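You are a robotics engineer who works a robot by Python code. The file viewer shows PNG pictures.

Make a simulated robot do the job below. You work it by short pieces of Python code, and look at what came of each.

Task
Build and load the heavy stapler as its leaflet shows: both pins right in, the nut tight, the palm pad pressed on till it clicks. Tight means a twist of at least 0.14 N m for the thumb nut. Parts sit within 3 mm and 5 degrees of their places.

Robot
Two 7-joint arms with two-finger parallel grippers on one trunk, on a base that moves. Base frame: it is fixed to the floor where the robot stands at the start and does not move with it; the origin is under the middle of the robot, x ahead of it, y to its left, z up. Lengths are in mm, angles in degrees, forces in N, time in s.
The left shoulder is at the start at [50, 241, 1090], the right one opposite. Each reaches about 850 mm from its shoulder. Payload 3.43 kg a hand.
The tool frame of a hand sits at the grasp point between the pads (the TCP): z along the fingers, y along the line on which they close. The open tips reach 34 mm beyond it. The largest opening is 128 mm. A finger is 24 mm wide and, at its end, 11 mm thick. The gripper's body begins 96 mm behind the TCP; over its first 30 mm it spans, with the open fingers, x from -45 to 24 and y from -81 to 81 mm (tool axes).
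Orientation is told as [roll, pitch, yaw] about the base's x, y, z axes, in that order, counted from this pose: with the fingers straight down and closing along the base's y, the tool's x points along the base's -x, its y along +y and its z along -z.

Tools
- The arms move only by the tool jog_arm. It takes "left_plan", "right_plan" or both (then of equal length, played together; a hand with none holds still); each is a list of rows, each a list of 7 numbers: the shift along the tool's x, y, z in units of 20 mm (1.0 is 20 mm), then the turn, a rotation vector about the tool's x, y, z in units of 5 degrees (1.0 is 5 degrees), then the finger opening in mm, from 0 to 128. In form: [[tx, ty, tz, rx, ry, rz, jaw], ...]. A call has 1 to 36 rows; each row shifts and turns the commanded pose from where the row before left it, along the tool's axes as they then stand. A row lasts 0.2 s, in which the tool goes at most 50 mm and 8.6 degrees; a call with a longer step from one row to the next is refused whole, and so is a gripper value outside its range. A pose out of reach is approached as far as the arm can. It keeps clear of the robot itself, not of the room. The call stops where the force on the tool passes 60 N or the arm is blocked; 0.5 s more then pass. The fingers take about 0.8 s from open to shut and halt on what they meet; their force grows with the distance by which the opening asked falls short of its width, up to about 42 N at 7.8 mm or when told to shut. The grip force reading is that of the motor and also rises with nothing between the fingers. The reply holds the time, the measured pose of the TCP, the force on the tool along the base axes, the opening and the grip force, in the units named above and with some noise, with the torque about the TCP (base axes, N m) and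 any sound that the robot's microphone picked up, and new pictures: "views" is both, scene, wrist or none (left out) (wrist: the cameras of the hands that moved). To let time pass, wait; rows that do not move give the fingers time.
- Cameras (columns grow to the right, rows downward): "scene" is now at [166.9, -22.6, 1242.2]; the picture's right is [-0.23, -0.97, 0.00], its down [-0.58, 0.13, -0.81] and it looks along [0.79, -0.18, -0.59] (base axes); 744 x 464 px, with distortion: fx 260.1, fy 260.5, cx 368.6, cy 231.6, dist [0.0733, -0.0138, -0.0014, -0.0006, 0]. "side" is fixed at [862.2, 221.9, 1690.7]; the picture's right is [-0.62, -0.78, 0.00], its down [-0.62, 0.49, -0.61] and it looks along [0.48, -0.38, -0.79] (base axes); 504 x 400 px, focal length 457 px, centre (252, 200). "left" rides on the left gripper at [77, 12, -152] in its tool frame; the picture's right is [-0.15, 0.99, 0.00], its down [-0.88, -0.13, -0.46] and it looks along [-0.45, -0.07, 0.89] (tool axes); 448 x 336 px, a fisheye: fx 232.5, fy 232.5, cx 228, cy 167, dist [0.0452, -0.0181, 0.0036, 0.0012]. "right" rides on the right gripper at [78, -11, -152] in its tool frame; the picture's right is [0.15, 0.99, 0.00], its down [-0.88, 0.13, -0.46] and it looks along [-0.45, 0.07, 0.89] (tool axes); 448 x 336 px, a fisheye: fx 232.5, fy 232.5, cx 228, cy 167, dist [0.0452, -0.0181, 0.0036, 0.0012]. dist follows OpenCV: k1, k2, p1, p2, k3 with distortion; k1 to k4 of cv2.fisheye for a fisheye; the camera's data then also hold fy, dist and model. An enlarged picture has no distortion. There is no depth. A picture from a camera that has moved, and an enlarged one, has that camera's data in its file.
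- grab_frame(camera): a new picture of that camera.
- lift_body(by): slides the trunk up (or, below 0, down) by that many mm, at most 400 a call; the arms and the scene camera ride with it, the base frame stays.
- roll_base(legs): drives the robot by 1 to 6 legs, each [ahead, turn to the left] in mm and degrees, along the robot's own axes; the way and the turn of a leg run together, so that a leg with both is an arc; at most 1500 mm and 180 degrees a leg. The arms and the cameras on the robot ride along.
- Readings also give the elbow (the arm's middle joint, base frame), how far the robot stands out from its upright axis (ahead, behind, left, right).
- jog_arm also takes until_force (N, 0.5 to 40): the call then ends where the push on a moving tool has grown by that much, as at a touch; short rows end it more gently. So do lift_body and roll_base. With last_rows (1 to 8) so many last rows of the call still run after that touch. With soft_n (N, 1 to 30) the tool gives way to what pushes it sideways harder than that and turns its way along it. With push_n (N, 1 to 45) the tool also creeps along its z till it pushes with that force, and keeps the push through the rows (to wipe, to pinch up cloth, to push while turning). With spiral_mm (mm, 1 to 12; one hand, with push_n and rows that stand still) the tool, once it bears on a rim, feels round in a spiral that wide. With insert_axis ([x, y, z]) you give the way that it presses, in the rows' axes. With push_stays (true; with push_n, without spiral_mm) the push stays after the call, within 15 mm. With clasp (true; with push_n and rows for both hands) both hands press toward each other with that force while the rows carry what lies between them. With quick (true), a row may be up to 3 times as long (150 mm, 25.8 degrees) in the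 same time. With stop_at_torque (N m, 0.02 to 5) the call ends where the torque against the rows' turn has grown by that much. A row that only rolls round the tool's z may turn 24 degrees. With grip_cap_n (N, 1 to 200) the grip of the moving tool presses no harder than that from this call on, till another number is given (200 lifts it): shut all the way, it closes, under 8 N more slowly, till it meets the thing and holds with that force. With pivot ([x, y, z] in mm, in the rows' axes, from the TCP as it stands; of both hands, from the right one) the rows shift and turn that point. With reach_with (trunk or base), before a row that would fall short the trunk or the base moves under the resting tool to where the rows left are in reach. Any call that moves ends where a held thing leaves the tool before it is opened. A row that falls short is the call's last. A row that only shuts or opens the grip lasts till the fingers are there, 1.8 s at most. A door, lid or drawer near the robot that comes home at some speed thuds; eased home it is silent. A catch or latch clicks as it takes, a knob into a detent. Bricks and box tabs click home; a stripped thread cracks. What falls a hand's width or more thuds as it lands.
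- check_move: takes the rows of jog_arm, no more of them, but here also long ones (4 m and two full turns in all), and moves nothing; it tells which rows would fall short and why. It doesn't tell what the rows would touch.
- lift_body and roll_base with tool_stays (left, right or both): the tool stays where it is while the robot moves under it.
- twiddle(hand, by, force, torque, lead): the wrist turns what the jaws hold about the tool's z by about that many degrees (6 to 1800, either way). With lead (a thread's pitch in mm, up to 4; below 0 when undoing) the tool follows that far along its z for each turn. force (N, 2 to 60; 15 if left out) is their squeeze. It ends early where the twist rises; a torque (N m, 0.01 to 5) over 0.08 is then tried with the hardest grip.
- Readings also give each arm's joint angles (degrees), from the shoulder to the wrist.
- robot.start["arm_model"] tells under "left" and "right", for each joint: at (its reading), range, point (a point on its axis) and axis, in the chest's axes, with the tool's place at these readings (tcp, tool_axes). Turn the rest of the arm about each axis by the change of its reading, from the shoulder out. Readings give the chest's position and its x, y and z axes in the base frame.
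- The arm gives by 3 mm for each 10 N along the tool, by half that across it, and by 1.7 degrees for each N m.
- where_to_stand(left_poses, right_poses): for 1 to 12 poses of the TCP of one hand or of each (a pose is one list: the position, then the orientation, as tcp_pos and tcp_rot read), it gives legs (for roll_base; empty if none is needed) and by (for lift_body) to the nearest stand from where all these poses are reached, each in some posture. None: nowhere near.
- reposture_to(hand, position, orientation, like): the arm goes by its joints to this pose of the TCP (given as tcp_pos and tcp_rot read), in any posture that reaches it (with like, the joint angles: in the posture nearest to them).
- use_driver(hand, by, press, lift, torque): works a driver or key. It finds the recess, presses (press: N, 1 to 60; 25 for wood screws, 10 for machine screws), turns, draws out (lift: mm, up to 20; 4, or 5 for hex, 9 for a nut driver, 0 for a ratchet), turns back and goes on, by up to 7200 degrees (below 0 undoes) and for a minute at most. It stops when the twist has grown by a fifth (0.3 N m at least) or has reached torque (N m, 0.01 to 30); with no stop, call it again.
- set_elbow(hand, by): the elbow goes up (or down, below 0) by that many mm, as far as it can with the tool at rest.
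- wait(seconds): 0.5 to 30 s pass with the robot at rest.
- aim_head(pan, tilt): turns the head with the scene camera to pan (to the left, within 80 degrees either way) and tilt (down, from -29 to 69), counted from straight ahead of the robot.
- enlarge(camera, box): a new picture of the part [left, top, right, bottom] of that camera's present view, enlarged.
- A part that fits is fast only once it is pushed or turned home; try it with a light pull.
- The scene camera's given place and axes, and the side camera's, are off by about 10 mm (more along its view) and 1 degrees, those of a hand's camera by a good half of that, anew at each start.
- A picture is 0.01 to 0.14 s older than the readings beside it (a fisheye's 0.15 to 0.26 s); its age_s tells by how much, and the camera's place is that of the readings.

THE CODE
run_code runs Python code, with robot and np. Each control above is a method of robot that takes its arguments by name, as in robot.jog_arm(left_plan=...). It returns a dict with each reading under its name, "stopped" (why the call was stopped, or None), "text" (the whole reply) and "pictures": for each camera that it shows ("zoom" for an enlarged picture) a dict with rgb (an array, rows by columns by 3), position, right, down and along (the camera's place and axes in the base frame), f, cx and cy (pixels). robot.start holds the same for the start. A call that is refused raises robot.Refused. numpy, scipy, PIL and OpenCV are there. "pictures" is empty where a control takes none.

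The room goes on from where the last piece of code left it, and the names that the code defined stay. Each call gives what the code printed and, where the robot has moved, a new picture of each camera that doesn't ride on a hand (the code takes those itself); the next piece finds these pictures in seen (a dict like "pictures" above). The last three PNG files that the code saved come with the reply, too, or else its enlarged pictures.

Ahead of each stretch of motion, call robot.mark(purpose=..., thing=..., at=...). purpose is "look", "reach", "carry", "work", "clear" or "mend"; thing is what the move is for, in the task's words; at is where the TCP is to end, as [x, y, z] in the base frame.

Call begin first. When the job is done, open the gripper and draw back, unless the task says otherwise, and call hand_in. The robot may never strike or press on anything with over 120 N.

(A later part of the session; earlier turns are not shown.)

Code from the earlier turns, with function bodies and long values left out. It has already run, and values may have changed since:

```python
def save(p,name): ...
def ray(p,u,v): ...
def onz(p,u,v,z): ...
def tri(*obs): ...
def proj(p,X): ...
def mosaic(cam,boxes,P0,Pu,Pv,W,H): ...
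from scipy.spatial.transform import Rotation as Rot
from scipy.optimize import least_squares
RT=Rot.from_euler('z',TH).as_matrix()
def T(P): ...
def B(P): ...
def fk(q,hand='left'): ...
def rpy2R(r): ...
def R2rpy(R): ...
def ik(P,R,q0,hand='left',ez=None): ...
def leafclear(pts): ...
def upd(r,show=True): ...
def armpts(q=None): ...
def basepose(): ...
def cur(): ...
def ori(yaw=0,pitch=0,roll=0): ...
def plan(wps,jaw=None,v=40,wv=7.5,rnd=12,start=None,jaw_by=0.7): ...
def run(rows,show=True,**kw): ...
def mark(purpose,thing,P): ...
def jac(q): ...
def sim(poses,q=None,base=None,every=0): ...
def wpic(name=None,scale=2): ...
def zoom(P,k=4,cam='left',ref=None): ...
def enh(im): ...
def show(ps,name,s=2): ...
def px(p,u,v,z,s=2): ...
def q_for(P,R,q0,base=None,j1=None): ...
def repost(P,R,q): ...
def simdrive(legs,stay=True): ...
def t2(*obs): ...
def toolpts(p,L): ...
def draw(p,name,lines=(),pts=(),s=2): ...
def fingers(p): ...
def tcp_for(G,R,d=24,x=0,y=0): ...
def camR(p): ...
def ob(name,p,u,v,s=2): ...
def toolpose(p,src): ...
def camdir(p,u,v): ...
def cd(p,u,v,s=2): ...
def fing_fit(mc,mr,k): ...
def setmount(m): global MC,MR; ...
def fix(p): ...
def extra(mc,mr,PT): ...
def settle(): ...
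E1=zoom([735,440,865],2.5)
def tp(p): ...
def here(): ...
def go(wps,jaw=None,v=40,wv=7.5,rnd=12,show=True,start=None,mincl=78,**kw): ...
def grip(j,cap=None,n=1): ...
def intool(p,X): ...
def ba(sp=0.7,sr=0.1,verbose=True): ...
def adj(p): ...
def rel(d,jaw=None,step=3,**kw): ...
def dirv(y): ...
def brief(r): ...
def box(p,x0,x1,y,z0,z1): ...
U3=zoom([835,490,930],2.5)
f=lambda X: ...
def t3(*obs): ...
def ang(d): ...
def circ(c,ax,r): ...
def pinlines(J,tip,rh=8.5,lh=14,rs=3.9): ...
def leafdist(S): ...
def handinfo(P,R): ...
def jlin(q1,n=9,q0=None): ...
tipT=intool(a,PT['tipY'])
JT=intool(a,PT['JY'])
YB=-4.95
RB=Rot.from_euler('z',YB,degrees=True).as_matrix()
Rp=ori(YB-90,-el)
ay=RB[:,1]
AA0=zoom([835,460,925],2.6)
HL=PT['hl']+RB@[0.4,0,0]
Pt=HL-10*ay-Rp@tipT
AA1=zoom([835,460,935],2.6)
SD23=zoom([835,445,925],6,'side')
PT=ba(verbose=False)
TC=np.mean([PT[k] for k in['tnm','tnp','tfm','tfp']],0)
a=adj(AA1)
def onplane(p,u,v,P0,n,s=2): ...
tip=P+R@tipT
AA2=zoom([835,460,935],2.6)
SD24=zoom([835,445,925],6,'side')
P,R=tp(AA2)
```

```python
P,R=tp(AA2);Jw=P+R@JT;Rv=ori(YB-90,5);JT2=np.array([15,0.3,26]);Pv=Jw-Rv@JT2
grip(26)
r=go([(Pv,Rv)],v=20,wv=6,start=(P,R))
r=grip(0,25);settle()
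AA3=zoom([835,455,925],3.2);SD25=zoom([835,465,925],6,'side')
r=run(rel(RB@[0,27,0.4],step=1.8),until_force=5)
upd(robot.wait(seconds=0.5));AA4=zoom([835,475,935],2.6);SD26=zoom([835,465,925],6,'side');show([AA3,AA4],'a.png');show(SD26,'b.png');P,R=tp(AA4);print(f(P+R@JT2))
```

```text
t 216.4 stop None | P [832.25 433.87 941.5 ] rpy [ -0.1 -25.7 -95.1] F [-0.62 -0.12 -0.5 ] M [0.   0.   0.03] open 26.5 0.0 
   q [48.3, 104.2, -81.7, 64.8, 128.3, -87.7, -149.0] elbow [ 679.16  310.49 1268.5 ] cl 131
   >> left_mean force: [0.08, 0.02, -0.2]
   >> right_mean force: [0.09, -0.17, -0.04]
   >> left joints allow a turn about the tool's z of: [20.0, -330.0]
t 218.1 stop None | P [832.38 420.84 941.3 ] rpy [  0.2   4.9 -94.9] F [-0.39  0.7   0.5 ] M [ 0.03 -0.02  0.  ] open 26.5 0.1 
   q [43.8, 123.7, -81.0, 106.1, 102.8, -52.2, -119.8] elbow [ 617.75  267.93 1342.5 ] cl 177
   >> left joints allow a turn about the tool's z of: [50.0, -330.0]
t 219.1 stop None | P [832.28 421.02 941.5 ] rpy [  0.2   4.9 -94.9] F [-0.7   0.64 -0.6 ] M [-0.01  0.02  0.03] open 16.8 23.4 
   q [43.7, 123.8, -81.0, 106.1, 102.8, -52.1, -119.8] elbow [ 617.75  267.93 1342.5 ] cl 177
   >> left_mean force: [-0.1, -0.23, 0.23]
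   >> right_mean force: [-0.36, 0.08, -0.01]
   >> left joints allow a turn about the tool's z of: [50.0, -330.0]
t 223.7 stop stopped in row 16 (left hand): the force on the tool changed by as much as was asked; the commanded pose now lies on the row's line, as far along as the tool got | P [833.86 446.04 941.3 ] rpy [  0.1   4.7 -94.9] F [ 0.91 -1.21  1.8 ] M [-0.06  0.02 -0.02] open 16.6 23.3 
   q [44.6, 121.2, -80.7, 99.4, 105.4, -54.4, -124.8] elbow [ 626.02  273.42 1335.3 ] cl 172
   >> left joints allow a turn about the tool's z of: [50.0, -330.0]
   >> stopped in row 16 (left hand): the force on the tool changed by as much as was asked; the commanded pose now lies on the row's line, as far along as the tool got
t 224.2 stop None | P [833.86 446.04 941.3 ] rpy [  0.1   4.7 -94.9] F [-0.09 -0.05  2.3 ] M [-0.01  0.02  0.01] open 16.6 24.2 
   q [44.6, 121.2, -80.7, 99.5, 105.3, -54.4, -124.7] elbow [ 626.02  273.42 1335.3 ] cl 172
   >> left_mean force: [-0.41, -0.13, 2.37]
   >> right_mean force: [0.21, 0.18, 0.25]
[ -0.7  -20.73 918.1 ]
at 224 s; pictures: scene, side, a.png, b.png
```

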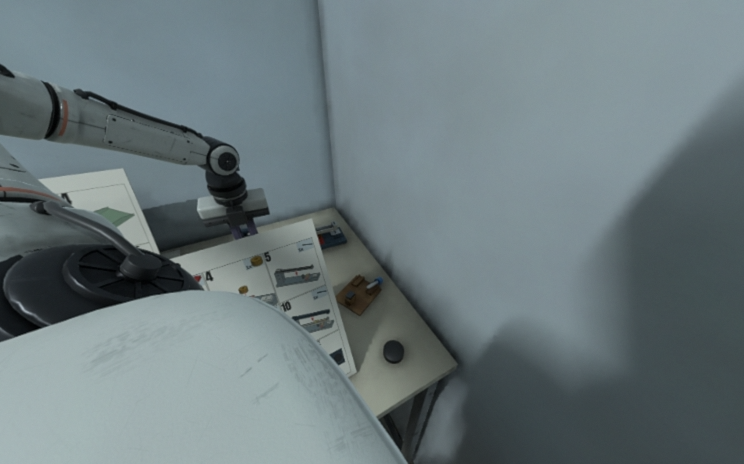

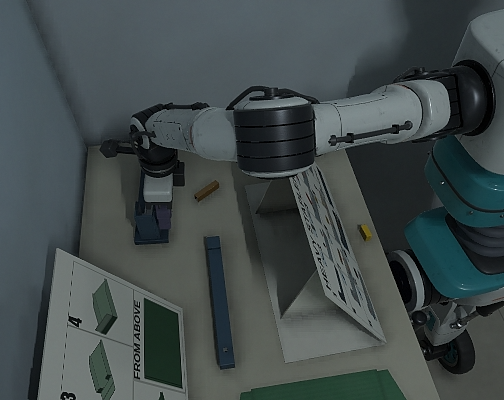

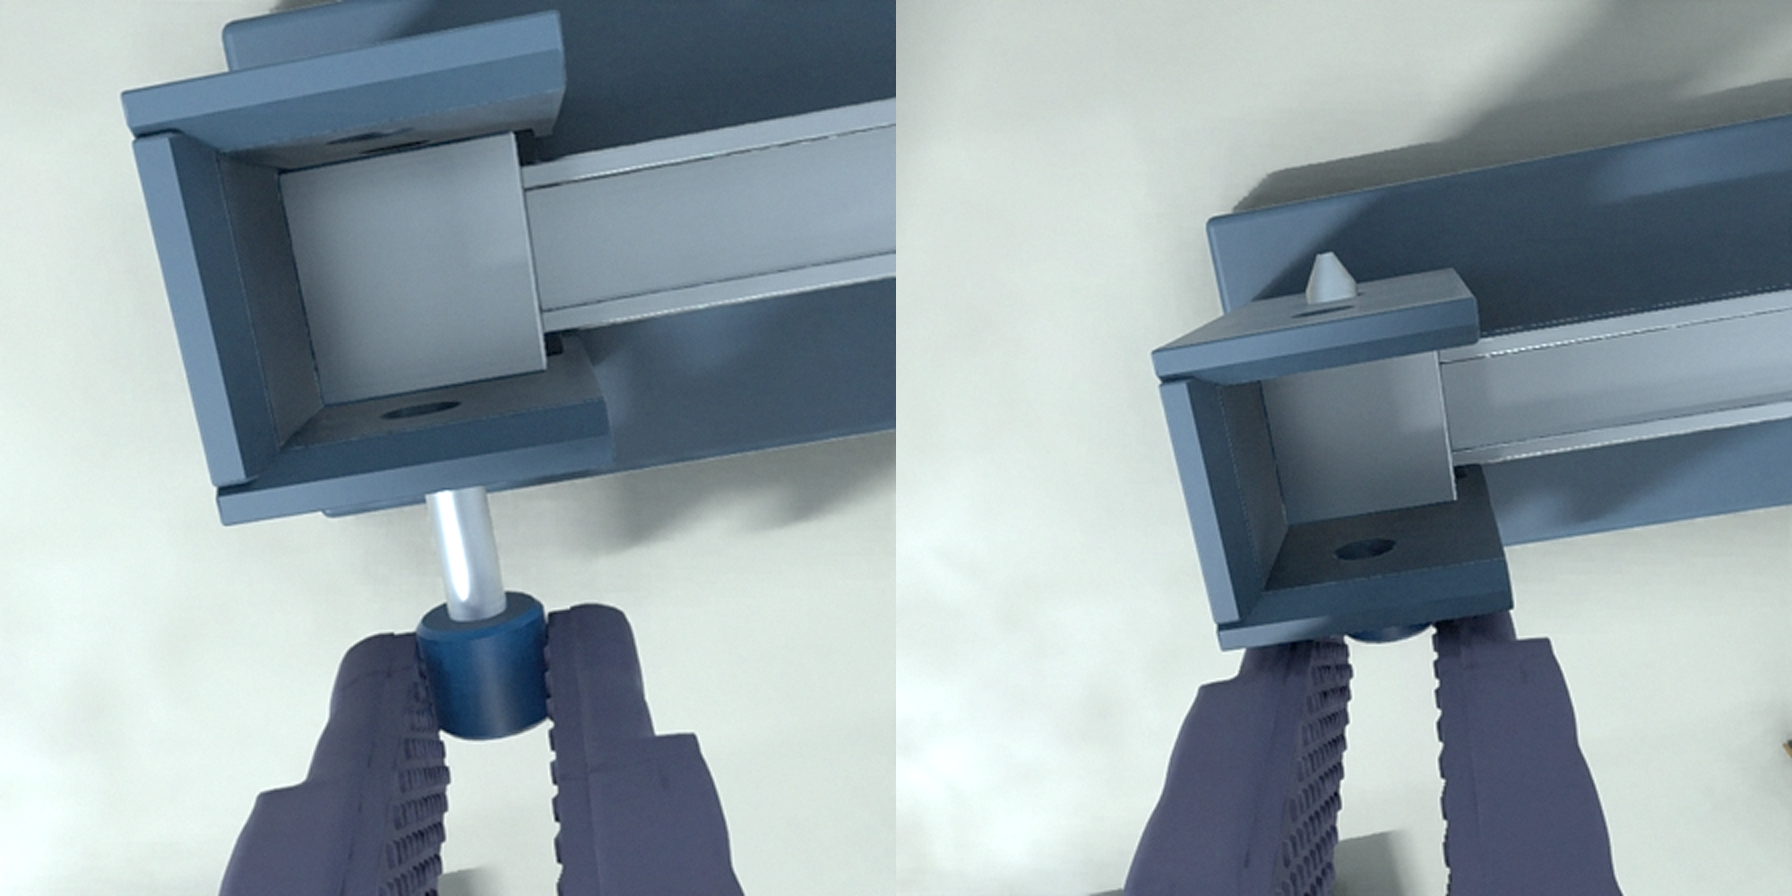

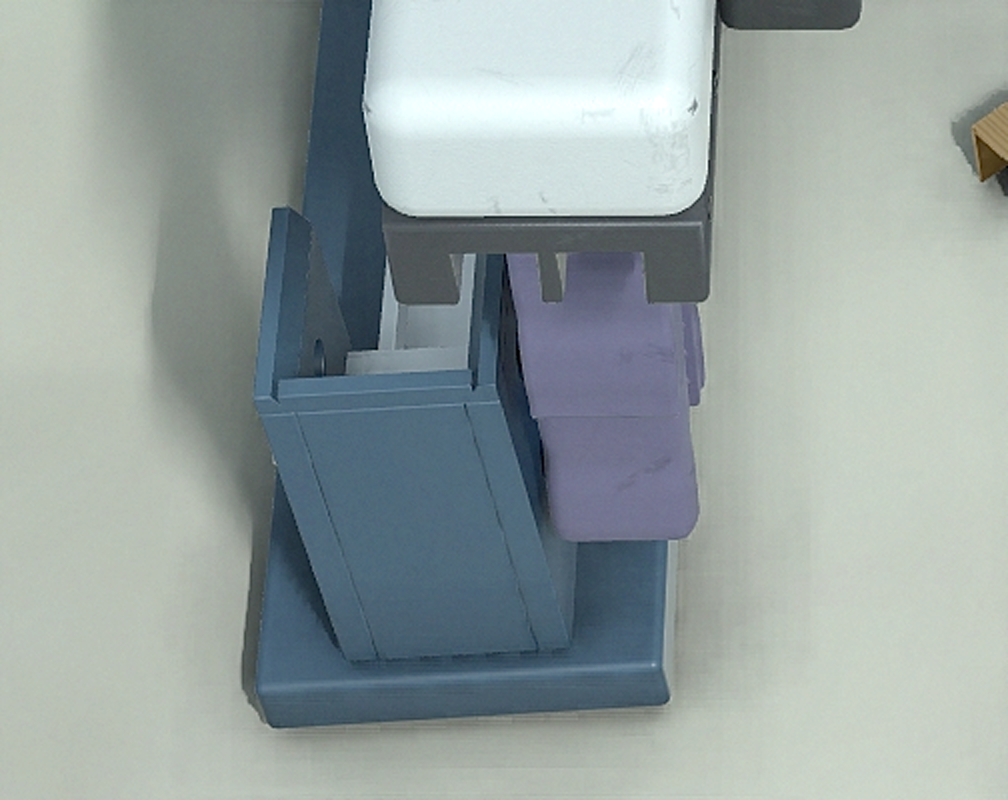

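```python
def reg(p,pairs,sp=1.0,sr=0.15):
    "pose of one hand picture from known points"
    p=fix(p);P0,R0_=p['tool'];D=[cd(p,u,v) for n,u,v in pairs];X=[B(PT[n] if isinstance(n,str) else n) for n,u,v in pairs]
    def mk(x):
        P=P0+x[:3];R=Rot.from_rotvec(x[3:],degrees=True).as_matrix()@R0_;return P,R
    def fn(x):
        P,R=mk(x);e=[]
        for d,Xi in zip(D,X): l=MR.T@(R.T@(Xi-P)-MC);e+=list(np.cross(l/np.linalg.norm(l),d)/.0012)
        return np.r_[e,x[:3]/sp,x[3:]/sr]
    s=least_squares(fn,np.zeros(6));P,R=mk(s.x);M=R@MR;q=dict(p);q.update(position=P+R@MC,right=M[:,0],down=M[:,1],along=M[:,2],tool=(P,R));print('reg',s.x[:3]@RT,s.x[3:],round(s.cost,1));return q
a=reg(AA4,[('tnp',256,352),('tfp',579,297),('tnm',325,651),('tfm',617,606)]);print('tip',f(px(a,429,254,915)))
print('tower moved?',(proj(adj(SD26),B([PT['tnm'],PT['tnp']]))+.5)*2-.5)
sc=np.array([PT[k] for k in['st1','st2','st3','st4']]);print(sc);SCn=sc.mean(0);d=sc[0]+sc[3]-sc[1]-sc[2];ys=np.degrees(np.arctan2(d[1],d[0]));print(SCn,ys,np.linalg.norm(d)/2)
P,R=here();wps=[(P-25*ay+[0,0,12],R),([905,370,950],ori(ys-8)),([SCn[0],SCn[1],935],ori(ys))]
sim(plan(wps+[([SCn[0],SCn[1],905],ori(ys))],start=(P,R))[0],every=3)
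```

```text
reg [ 0.6   1.25 -0.31] [ 0.   -0.03 -0.13] 4.7
tip [ -0.42  26.74 915.  ]
tower moved? [[494.7  384.62]
 [252.42 400.13]]
[[947.45 325.17 878.1 ]
 [920.98 385.54 879.34]
 [911.05 378.58 879.05]
 [957.89 332.26 878.34]]
[934.34 355.39 878.71] -55.50978904040973 64.73208909093009
Traceback (most recent call last):
  File "code77", line 16, in <module>
    sim(plan(wps+[([SCn[0],SCn[1],905],ori(ys))],start=(P,R))[0],every=3)
    ~~~^^^^^^^^^^^^^^^^^^^^^^^^^^^^^^^^^^^^^^^^^^^^^^^^^^^^^^^^^^^^^^^^^^
  File "code13", line 15, in sim
    for k,(P,R) in enumerate(poses):
          ^^^^^
ValueError: too many values to unpack (expected 2)
at 224 s; pictures: none, as the robot has not moved
```

```python
sim(plan(wps+[([SCn[0],SCn[1],905],ori(ys))],start=(P,R))[1],every=3)
mark('clear','first pin',wps[0][0])
grip(30)
mark('reach','staple strip',[SCn[0],SCn[1],905])
r=go(wps,v=30,rnd=8)
settle();AB1=zoom(SCn,3);draw(fix(AB1),'a.png',fingers(fix(AB1)),list(sc));print(tp(AB1)[0])
AB2=zoom([835,465,915],4);show(AB2,'b.png');SD27=zoom([835,465,925],6,'side');show(SD27,'c.png')
```

```text
0 [832. 432. 949.] [  44.  123.  -80.  103.  104.  -54. -122.] err 0.0 el [ 617.  270. 1342.] cl 177 min 177
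3 [873. 392. 952.] [ 40. 120. -72. 108. 104. -58. -96.] err 0.0 el [ 636.  279. 1340.] cl 172 min 172
6 [928. 358. 936.] [ 36. 111. -63. 108. 100. -61. -65.] err 0.1 el [ 669.  300. 1313.] cl 145 min 145
8 [934. 355. 905.] [ 34. 107. -65. 106.  97. -58. -62.] err 0.0 el [ 682.  308. 1297.] cl 134 min 134
t 224.9 stop None | P [833.35 447.36 940.8 ] rpy [  0.3   5.1 -94.9] F [ 0.68 -1.    0.1 ] M [-0.05  0.02 -0.01] open 29.8 0.0 
   q [44.6, 121.3, -80.9, 99.8, 104.8, -53.7, -124.3] elbow [ 626.02  273.42 1335.3 ] cl 172
   >> left_mean force: [0.05, -0.3, 0.93]
   >> right_mean force: [-0.04, 0.03, -0.13]
   >> left joints allow a turn about the tool's z of: [50.0, -330.0]
t 227.1 stop None | P [937.03 356.31 934.3 ] rpy [ -0.5   0.1 -55.6] F [ 0.01 -0.22 -1.3 ] M [0.   0.   0.02] open 29.8 0.0 
   q [35.4, 110.3, -61.9, 107.1, 100.2, -62.6, -63.4] elbow [ 678.25  300.32 1309.4 ] cl 144
   >> left joints allow a turn about the tool's z of: [110.0, -270.0]
[934.65 356.59 935.96]
at 228 s; pictures: scene, side, a.png, b.png, c.png
```

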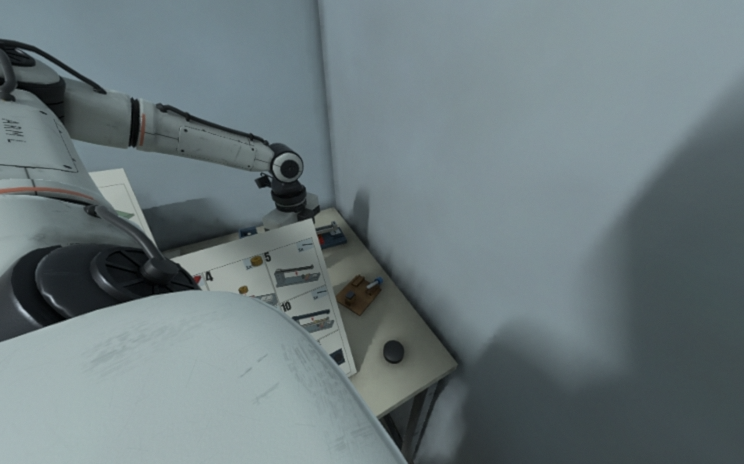

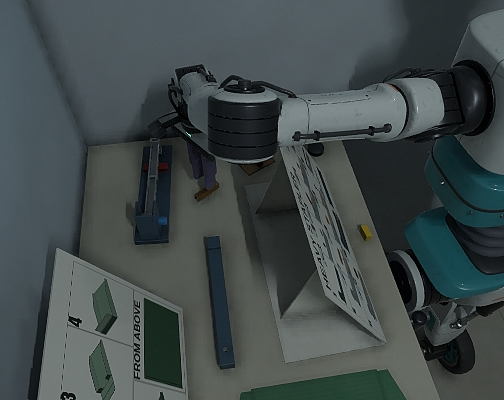

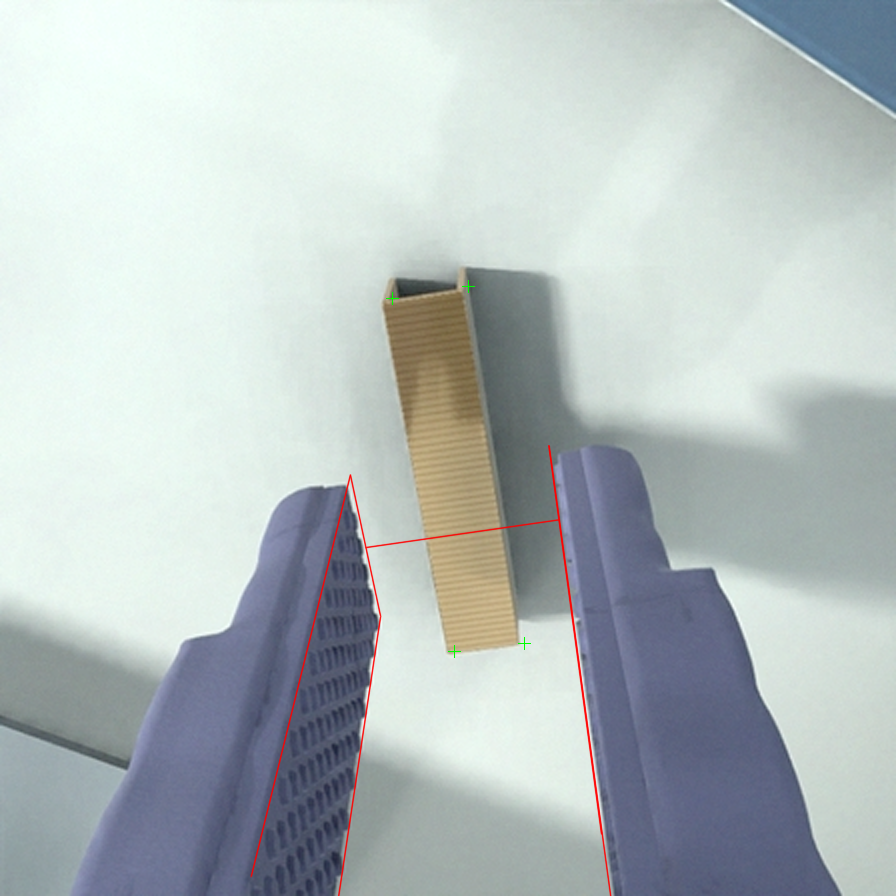

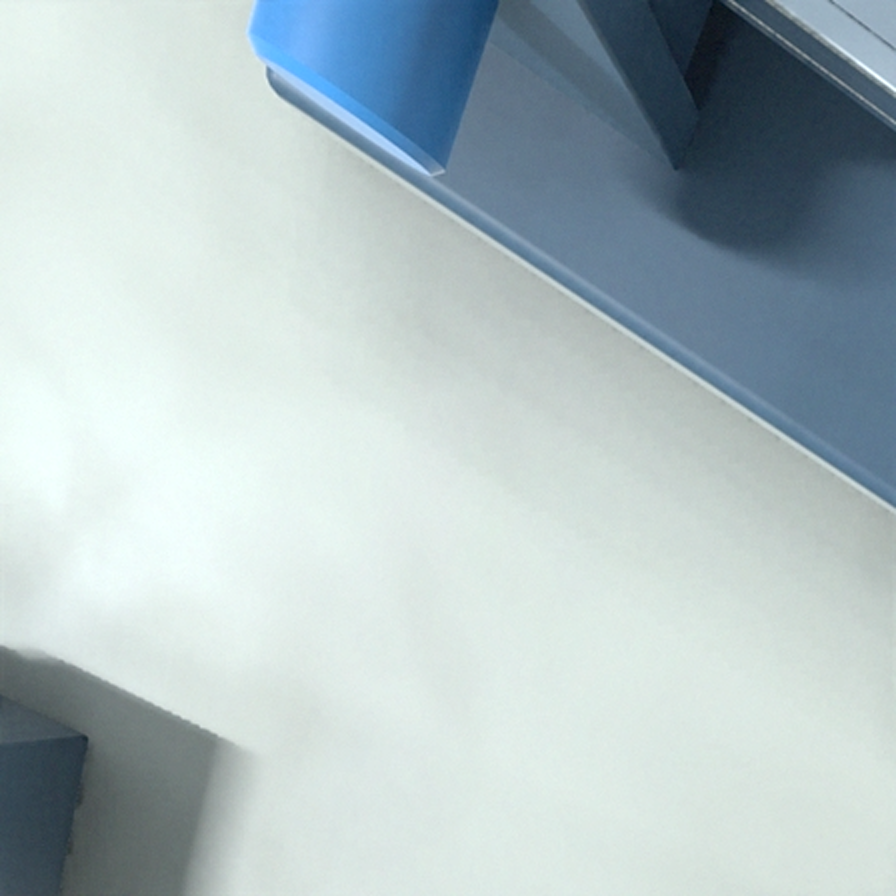

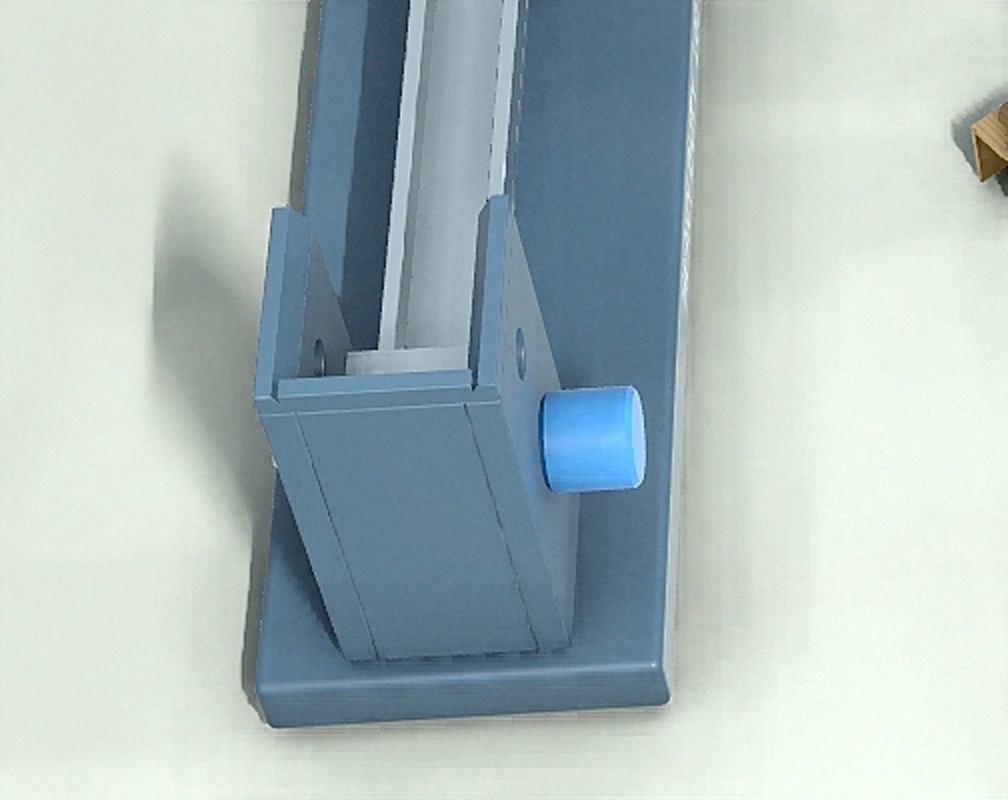

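```python
a=reg(AB1,[('st3',383,303),('st2',464,289),('st4',519,645),('st1',446,653)])
Pg=np.array([SCn[0],SCn[1],904.5])
r=go([(Pg,ori(ys))],jaw=26,v=18,start=tp(a))
r=grip(0,16);settle();AB3=zoom(SCn,3);show(AB3,'a.png');print(tp(AB3)[0])
SD28=zoom([1020,468,915],6,'side');show(SD28,'b.png')
ax=RB[:,0];Pt=TC+187*ax;Pt[2]=975
wps=[(Pg+[3,5,55],ori(ys+5)),(Pt+[-12,-20,14],ori(YB-8)),(Pt,ori(YB))]
sim(plan(wps+[(Pt-[0,0,26],None)],start=here())[1],every=2)
```

```text
reg [ 0.74  0.92 -0.01] [-0.02 -0.03  0.02] 5.4
t 228.6 stop None | P [935.01 354.59 904.8 ] rpy [ -0.1   0.2 -55.5] F [-0.26 -0.95  0.7 ] M [0.03 0.01 0.  ] open 26.0 0.0 
   q [33.6, 108.0, -64.9, 106.8, 97.1, -57.7, -61.6] elbow [ 686.09  305.33 1300.1 ] cl 132
   >> left joints allow a turn about the tool's z of: [110.0, -230.0]
t 230.0 stop None | P [934.91 355.57 902.6 ] rpy [  0.2  -0.3 -55.6] F [ 0.72 -0.86  0.6 ] M [-0.02 -0.04 -0.01] open 12.2 13.8 
   q [33.8, 108.3, -65.3, 107.0, 97.5, -57.0, -61.9] elbow [ 684.51  306.51 1301.1 ] cl 132
   >> left_mean force: [0.02, 0.21, 0.06]
   >> right_mean force: [0.06, -0.02, 0.08]
   >> left joints allow a turn about the tool's z of: [110.0, -230.0]
[934.5  353.25 904.12]
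0 [935. 356. 922.] [ 34. 109. -63. 107.  99. -60. -61.] err 0.0 el [ 677.  305. 1305.] cl 138 min 138
2 [951. 376. 965.] [ 36. 109. -56. 102. 102. -69. -54.] err 0.0 el [ 677.  305. 1305.] cl 152 min 138
4 [979. 410. 976.] [ 35. 101. -48.  90.  99. -77. -44.] err 0.1 el [ 701.  316. 1276.] cl 135 min 135
6 [1008.  443.  987.] [ 37.  91. -39.  77.  91. -88. -35.] err 0.2 el [ 733.  323. 1233.] cl 107 min 107
8 [1023.  467.  961.] [ 39.  83. -37.  67.  84. -90. -30.] err 0.0 el [ 760.  322. 1201.] cl 86 min 86
9 [1023.  467.  949.] [ 38.  82. -37.  67.  84. -88. -30.] err 0.0 el [ 761.  321. 1198.] cl 84 min 84
at 231 s; pictures: scene, side, a.png, b.png
```

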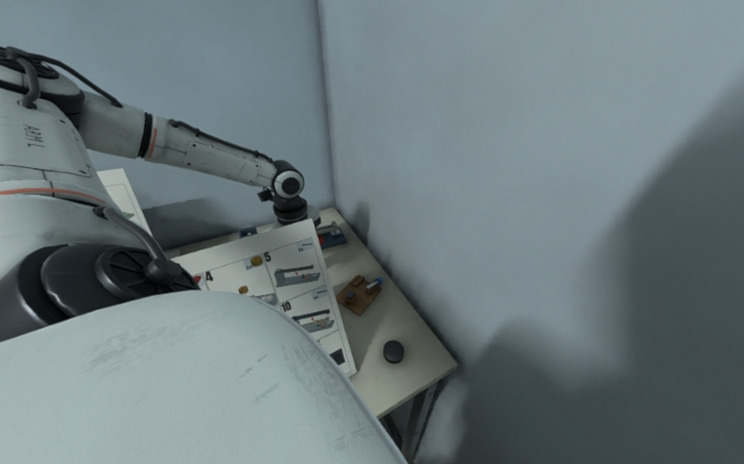

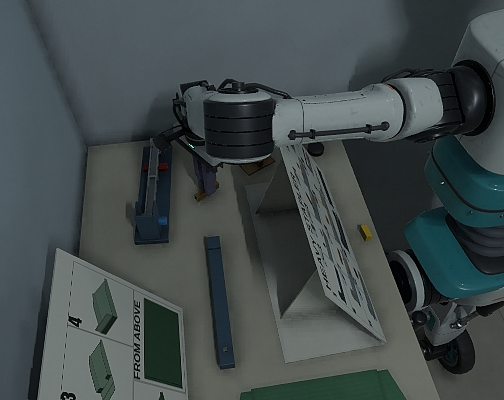

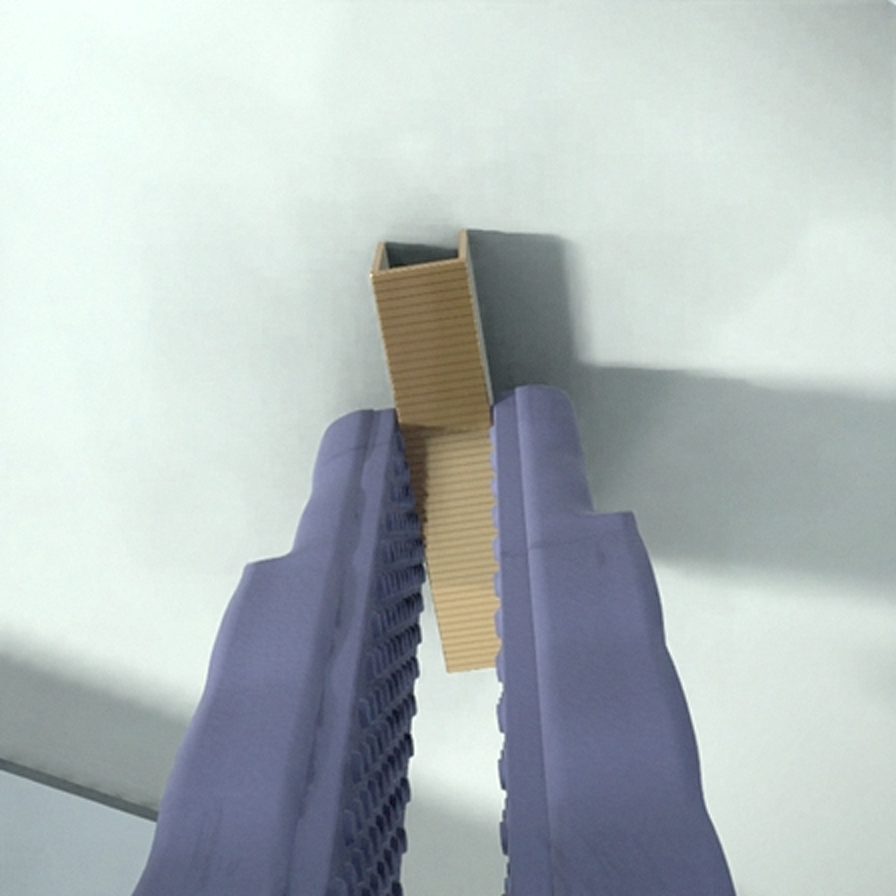

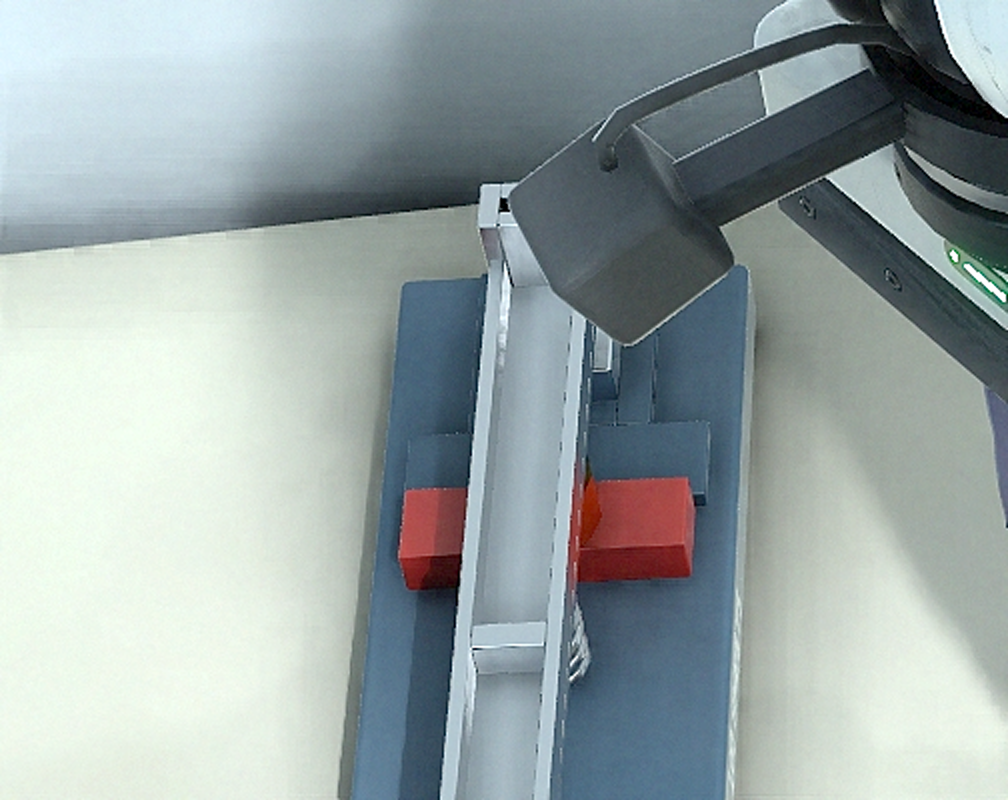

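```python
mark('carry','staple strip',[Pt[0]+2,Pt[1],950.5])
wps[-1]=(Pt-[0,0,5],ori(YB))
r=go(wps,v=30,rnd=10)
settle();AC1=zoom([1005,468,920],2.8);SD29=zoom([1020,468,915],6,'side');SC4=zoom([1040,465,915],6,'scene');show(AC1,'a.png');show(SD29,'b.png');show(SC4,'c.png',1.5);print(f(tp(AC1)[0]))
```

```text
t 232.9 stop None | P [1027.06  466.65  970.3 ] rpy [ 0.1  0.3 -5.1] F [-0.73  0.28 -1.  ] M [0.01 0.04 0.01] open 12.2 14.0 
   q [39.1, 83.4, -36.0, 68.1, 83.7, -91.2, -29.6] elbow [ 763.15  323.08 1202.2 ] cl 88
   >> left joints allow a turn about the tool's z of: [140.0, -200.0]
[189.64  -0.49 969.7 ]
at 233 s; pictures: scene, side, a.png, b.png, c.png
```

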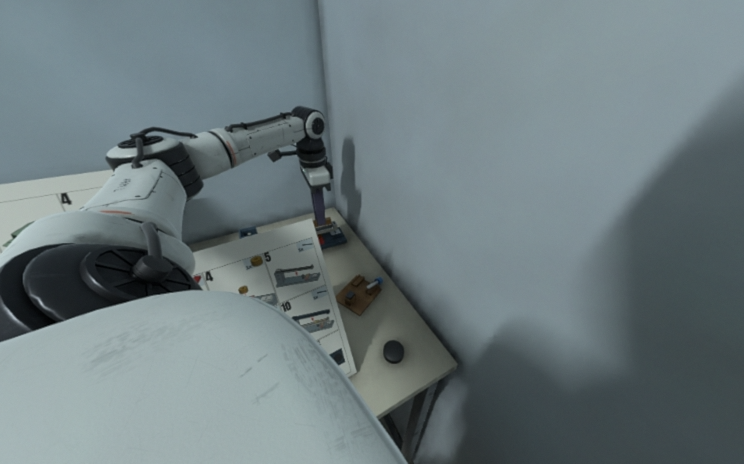

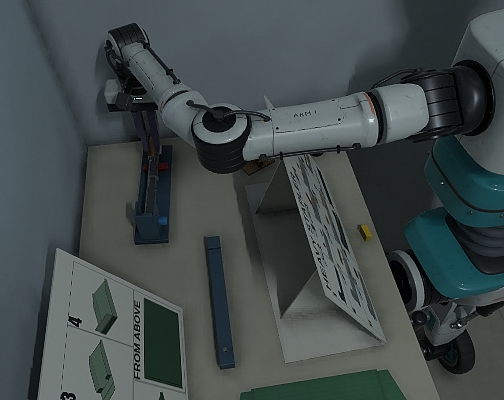

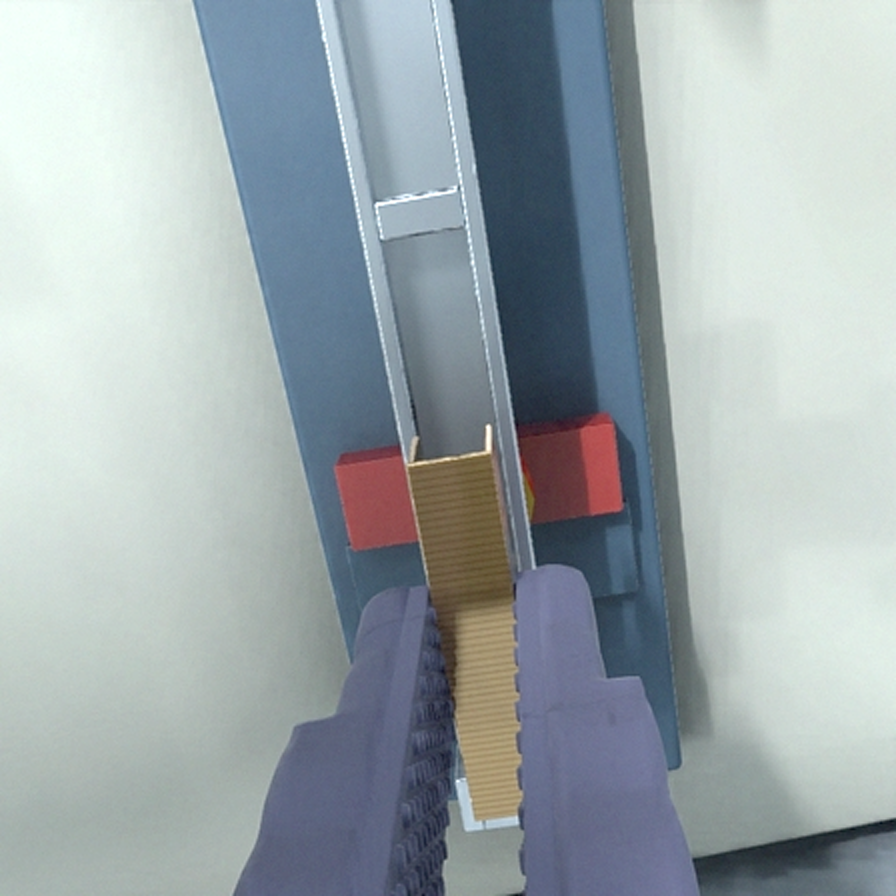

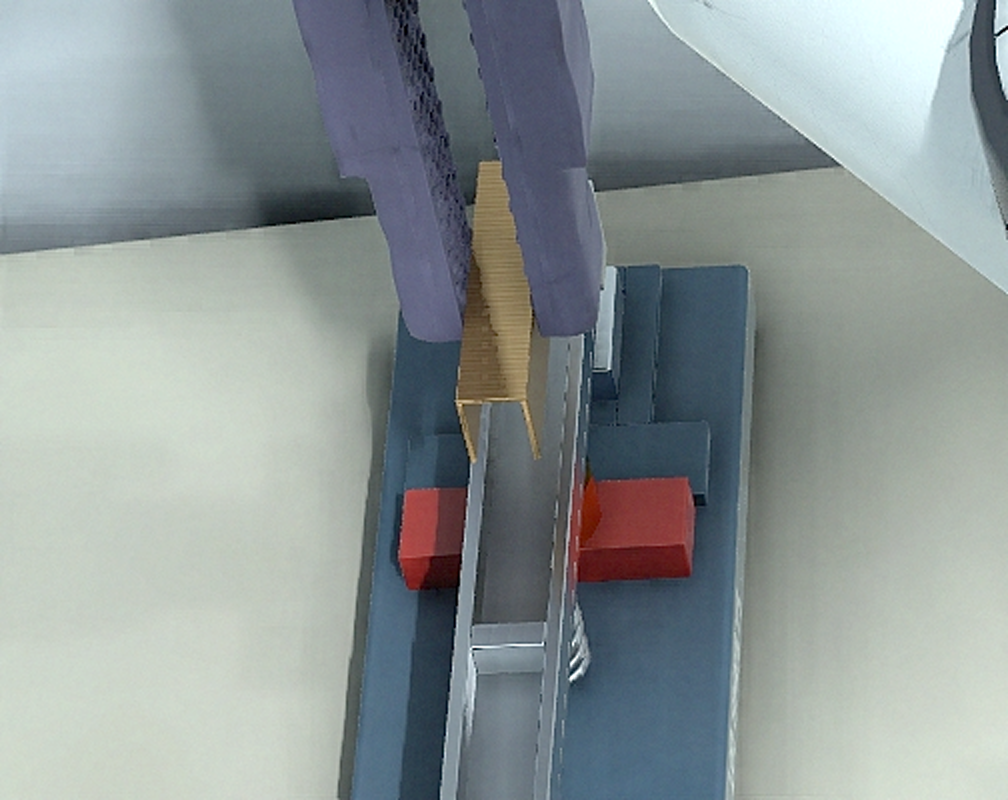

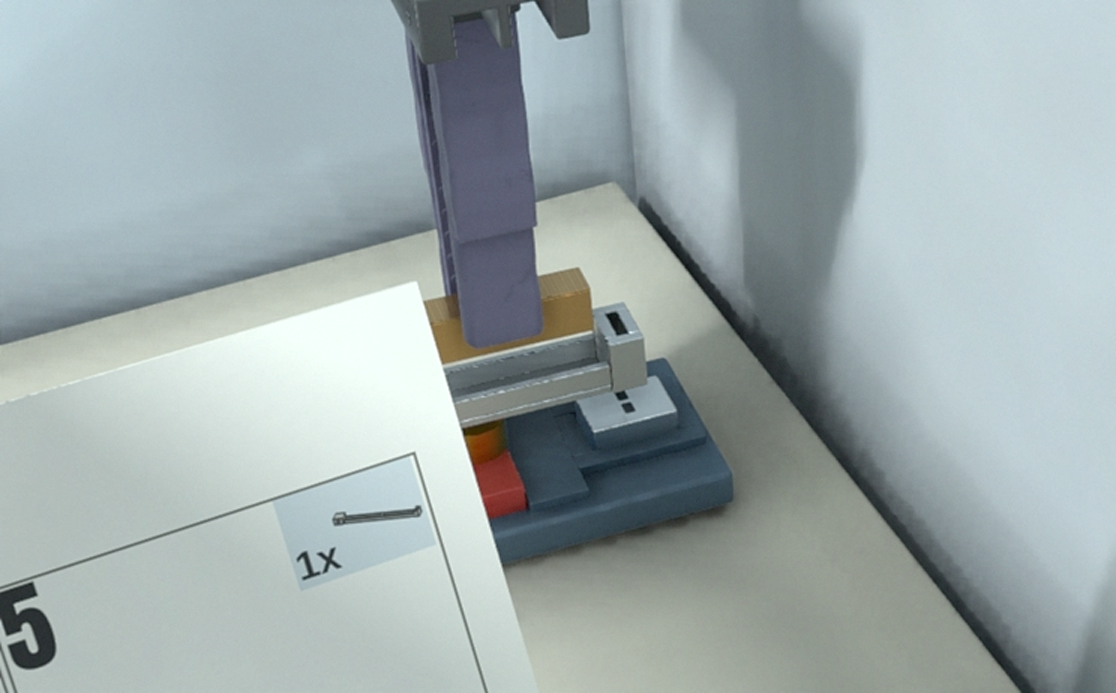

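```python
for n,L in {'r2':[(AC1,335,466)],'r1':[(AC1,353,550)],'r4':[(AC1,615,424)],'r3':[(AC1,623,511)],'b1':[(AC1,375,204),(SD29,545,643)],'b2':[(AC1,458,189),(SD29,470,648)],'b3':[(AC1,382,240),(SD29,546,621)],'b4':[(AC1,464,226),(SD29,472,626)],
 's1':[(AC1,409,464),(SD29,526,399)],'s2':[(AC1,492,451),(SD29,456,402)],'s3':[(AC1,474,820)],'s4':[(SD29,479,163)],'n1':[(AC1,465,830)],'n2':[(SD28,481,185)],'n3':[(SD28,478,228)],'n4':[(AC1,456,781)]}.items():
    for o in L: ob(n,*o)
for n,u,v in [('s3',589,287),('s4',579,268),('n1',642,335),('n2',624,303),('n3',593,310),('n4',608,343)]: ob(n,SC4,u,v,1.5)
PT=ba(verbose=False);TC=np.mean([PT[k] for k in['tnm','tnp','tfm','tfp']],0)
for k in 'b1 b2 b3 b4 s1 s2 s3 s4 n1 n2 n3 n4 r1 r2 r3 r4'.split(): print(k,f(PT[k]))
print(f(tp(adj(AC1))[0]))
```

```text
cost 217.2 n 288 mount [0.62 3.13 3.32 0.88 0.31 0.86] sd [0.34 0.27 1.13 0.06 0.06 0.06]
bad [('pA', 12, 2.7), ('pA', 7, 2.8), ('d2', 12, 2.9), ('ledm', 14, 2.6), ('tfm', 19, 2.5), ('tfp', 19, 2.9), ('r1', 20, 3.5), ('tnp', 20, 3.3), ('tfp', 20, 2.6)]
b1 [121.17  -7.02 914.9 ]
b2 [121.13   6.58 914.82]
b3 [126.62  -6.97 914.94]
b4 [126.69   6.59 914.69]
s1 [156.01  -6.32 944.54]
s2 [155.95   6.4  944.91]
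s3 [219.49  -6.97 945.06]
s4 [220.13   6.35 943.85]
n1 [234.36 -11.51 924.38]
n2 [235.23  10.42 922.8 ]
n3 [224.3   10.64 922.54]
n4 [222.92 -11.34 924.54]
r1 [185.83 -27.38 889.56]
r2 [168.39 -27.48 887.93]
r3 [186.83  28.52 888.05]
r4 [169.14  28.76 887.8 ]
[189.21  -0.86 970.63]
at 233 s; pictures: none, as the robot has not moved
```

```python
r=run(rel(RB@[0.8,-0.25,-6],step=3)+rel([0,0,-17],step=1.6),until_force=3)
upd(robot.wait(seconds=0.5));print(f(here()[0]))
AC2=zoom([1005,468,920],2.8);SD30=zoom([1020,468,915],6,'side');SC5=zoom([1040,465,915],6,'scene');show(AC2,'a.png');show(SD30,'b.png');show(SC5,'c.png',1.5)
```

```text
t 236.1 stop stopped in row 11 (left hand): the force on the tool changed by as much as was asked; the commanded pose now lies on the row's line, as far along as the tool got | P [1025.39  467.77  957.7 ] rpy [ 0.5  0.1 -5. ] F [-0.55  0.15  1.1 ] M [ 0.02 -0.01  0.03] open 12.2 13.6 
   q [37.6, 83.1, -36.6, 67.8, 84.0, -89.0, -29.7] elbow [ 759.87  318.92 1200.4 ] cl 86
   >> left joints allow a turn about the tool's z of: [140.0, -200.0]
   >> stopped in row 11 (left hand): the force on the tool changed by as much as was asked; the commanded pose now lies on the row's line, as far along as the tool got
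t 236.6 stop None | P [1025.39  467.77  957.7 ] rpy [ 0.4  0.1 -5. ] F [-0.05  0.09  0.9 ] M [ 0.04 -0.05 -0.01] open 12.2 14.0 
   q [37.6, 83.1, -36.6, 67.8, 84.0, -89.1, -29.7] elbow [ 759.87  318.92 1200.4 ] cl 86
   >> left_mean force: [-0.23, 0.19, 0.85]
   >> right_mean force: [-0.01, 0.12, -0.33]
[189.04  -0.67 956.66]
at 237 s; pictures: scene, side, a.png, b.png, c.png
```

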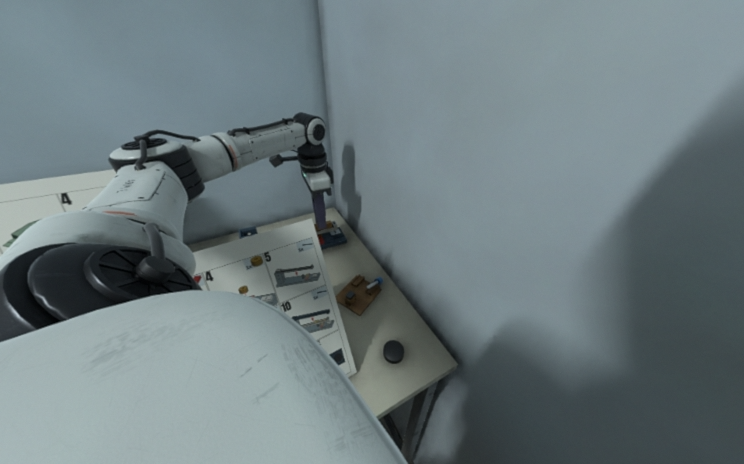

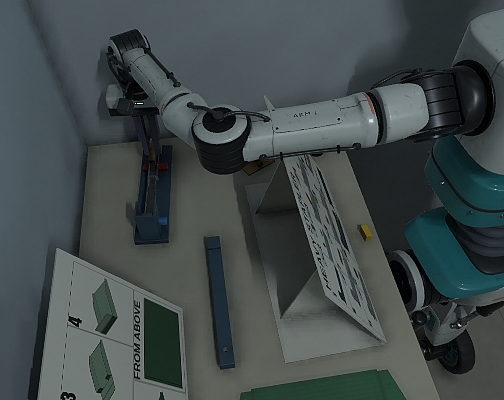

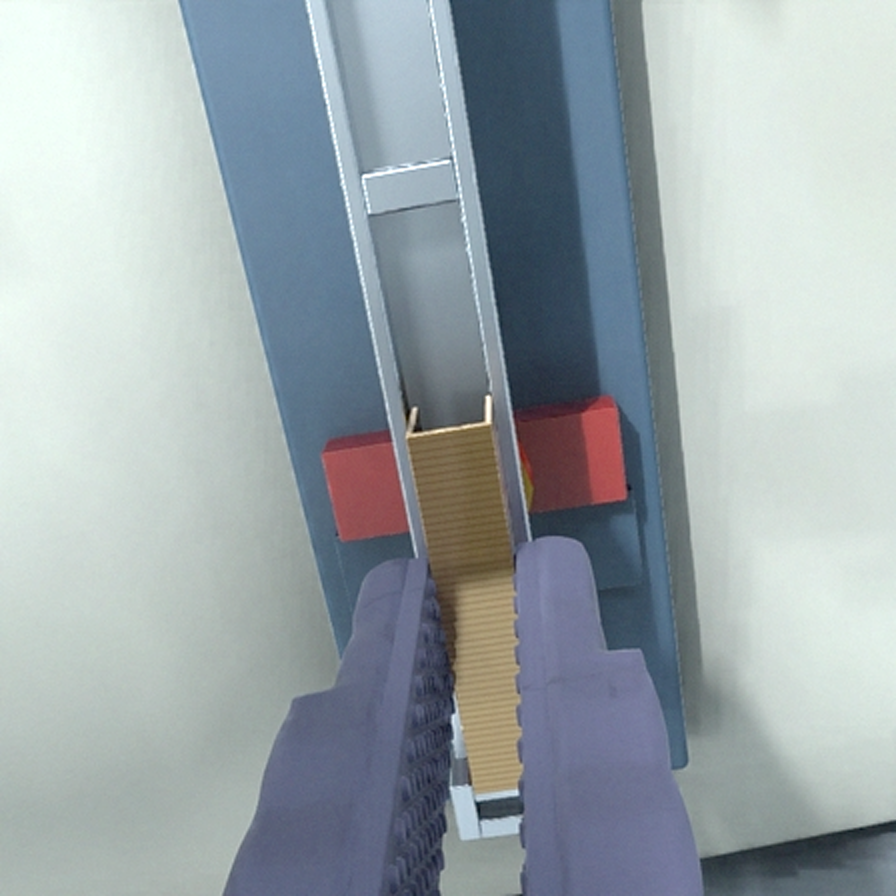

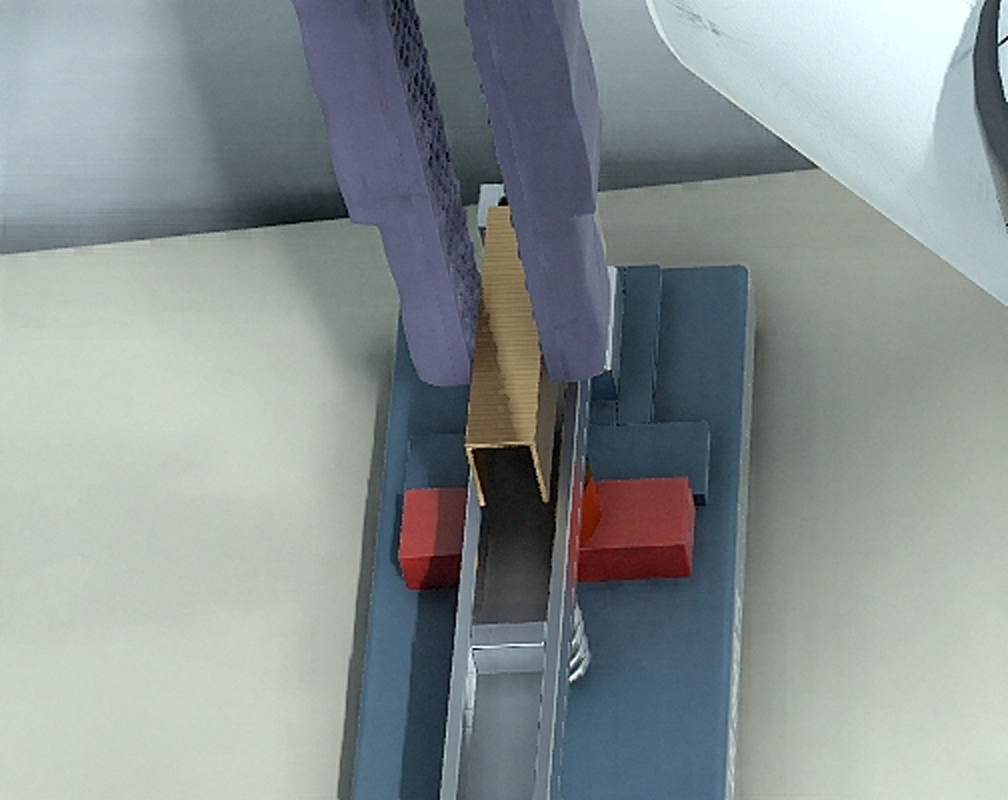

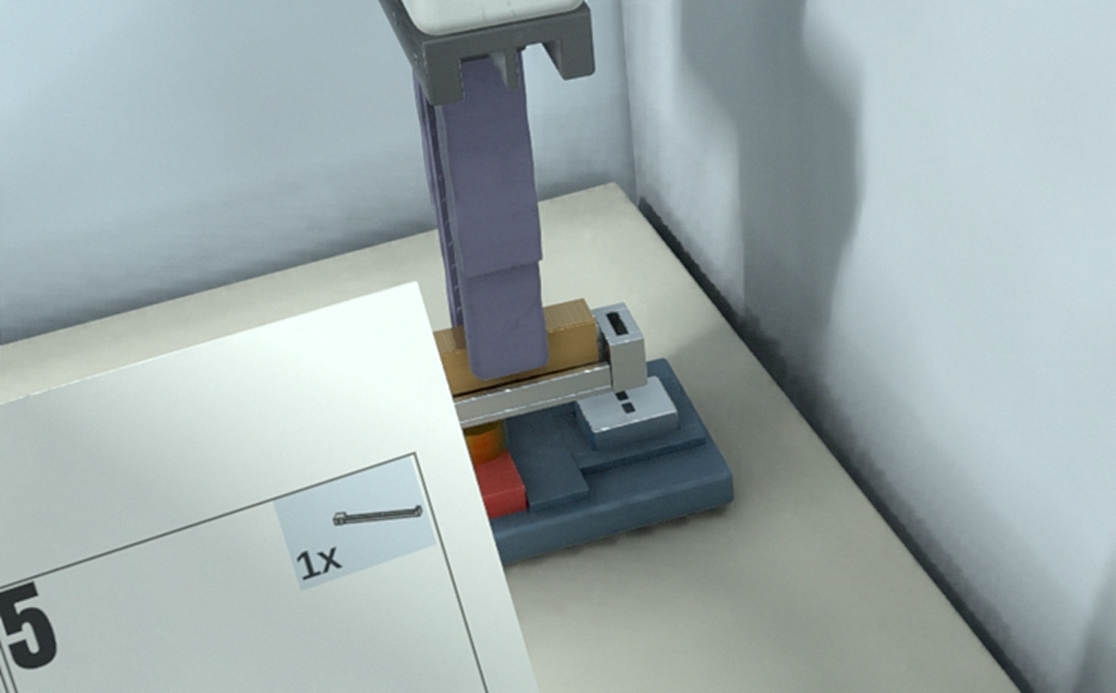

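```python
r=run(rel(RB@[0.5,-0.9,0.6],step=1)+rel([0,0,-11],step=1.4),until_force=3)
upd(robot.wait(seconds=0.5));print(f(here()[0]))
AC2=zoom([1005,468,920],2.8);SD30=zoom([1020,468,915],6,'side');SC5=zoom([1040,465,915],6,'scene');show(AC2,'a.png');show(SD30,'b.png');show(SC5,'c.png',1.5)
```

```text
t 239.2 stop stopped in row 10 (left hand): the force on the tool changed by as much as was asked; the commanded pose now lies on the row's line, as far along as the tool got | P [1025.54  464.87  949.2 ] rpy [ 0.4  0.1 -5. ] F [-0.36  0.83  1.7 ] M [-0.02 -0.    0.  ] open 12.2 13.9 
   q [36.8, 82.8, -36.9, 67.6, 84.2, -87.9, -29.7] elbow [ 763.87  321.19 1199.2 ] cl 84
   >> left joints allow a turn about the tool's z of: [140.0, -200.0]
   >> stopped in row 10 (left hand): the force on the tool changed by as much as was asked; the commanded pose now lies on the row's line, as far along as the tool got
t 239.7 stop None | P [1025.54  464.87  949.2 ] rpy [ 0.4  0.1 -5. ] F [ 0.21 -0.57  1.3 ] M [-0.03  0.01  0.  ] open 12.2 14.4 
   q [36.8, 82.8, -36.9, 67.6, 84.2, -87.9, -29.7] elbow [ 763.87  321.19 1199.2 ] cl 84
   >> left_mean force: [-0.5, 0.01, 1.0]
   >> right_mean force: [-0.11, 0.21, 0.18]
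[190.01  -2.   949.17]
at 240 s; pictures: scene, side, a.png, b.png, c.png
```

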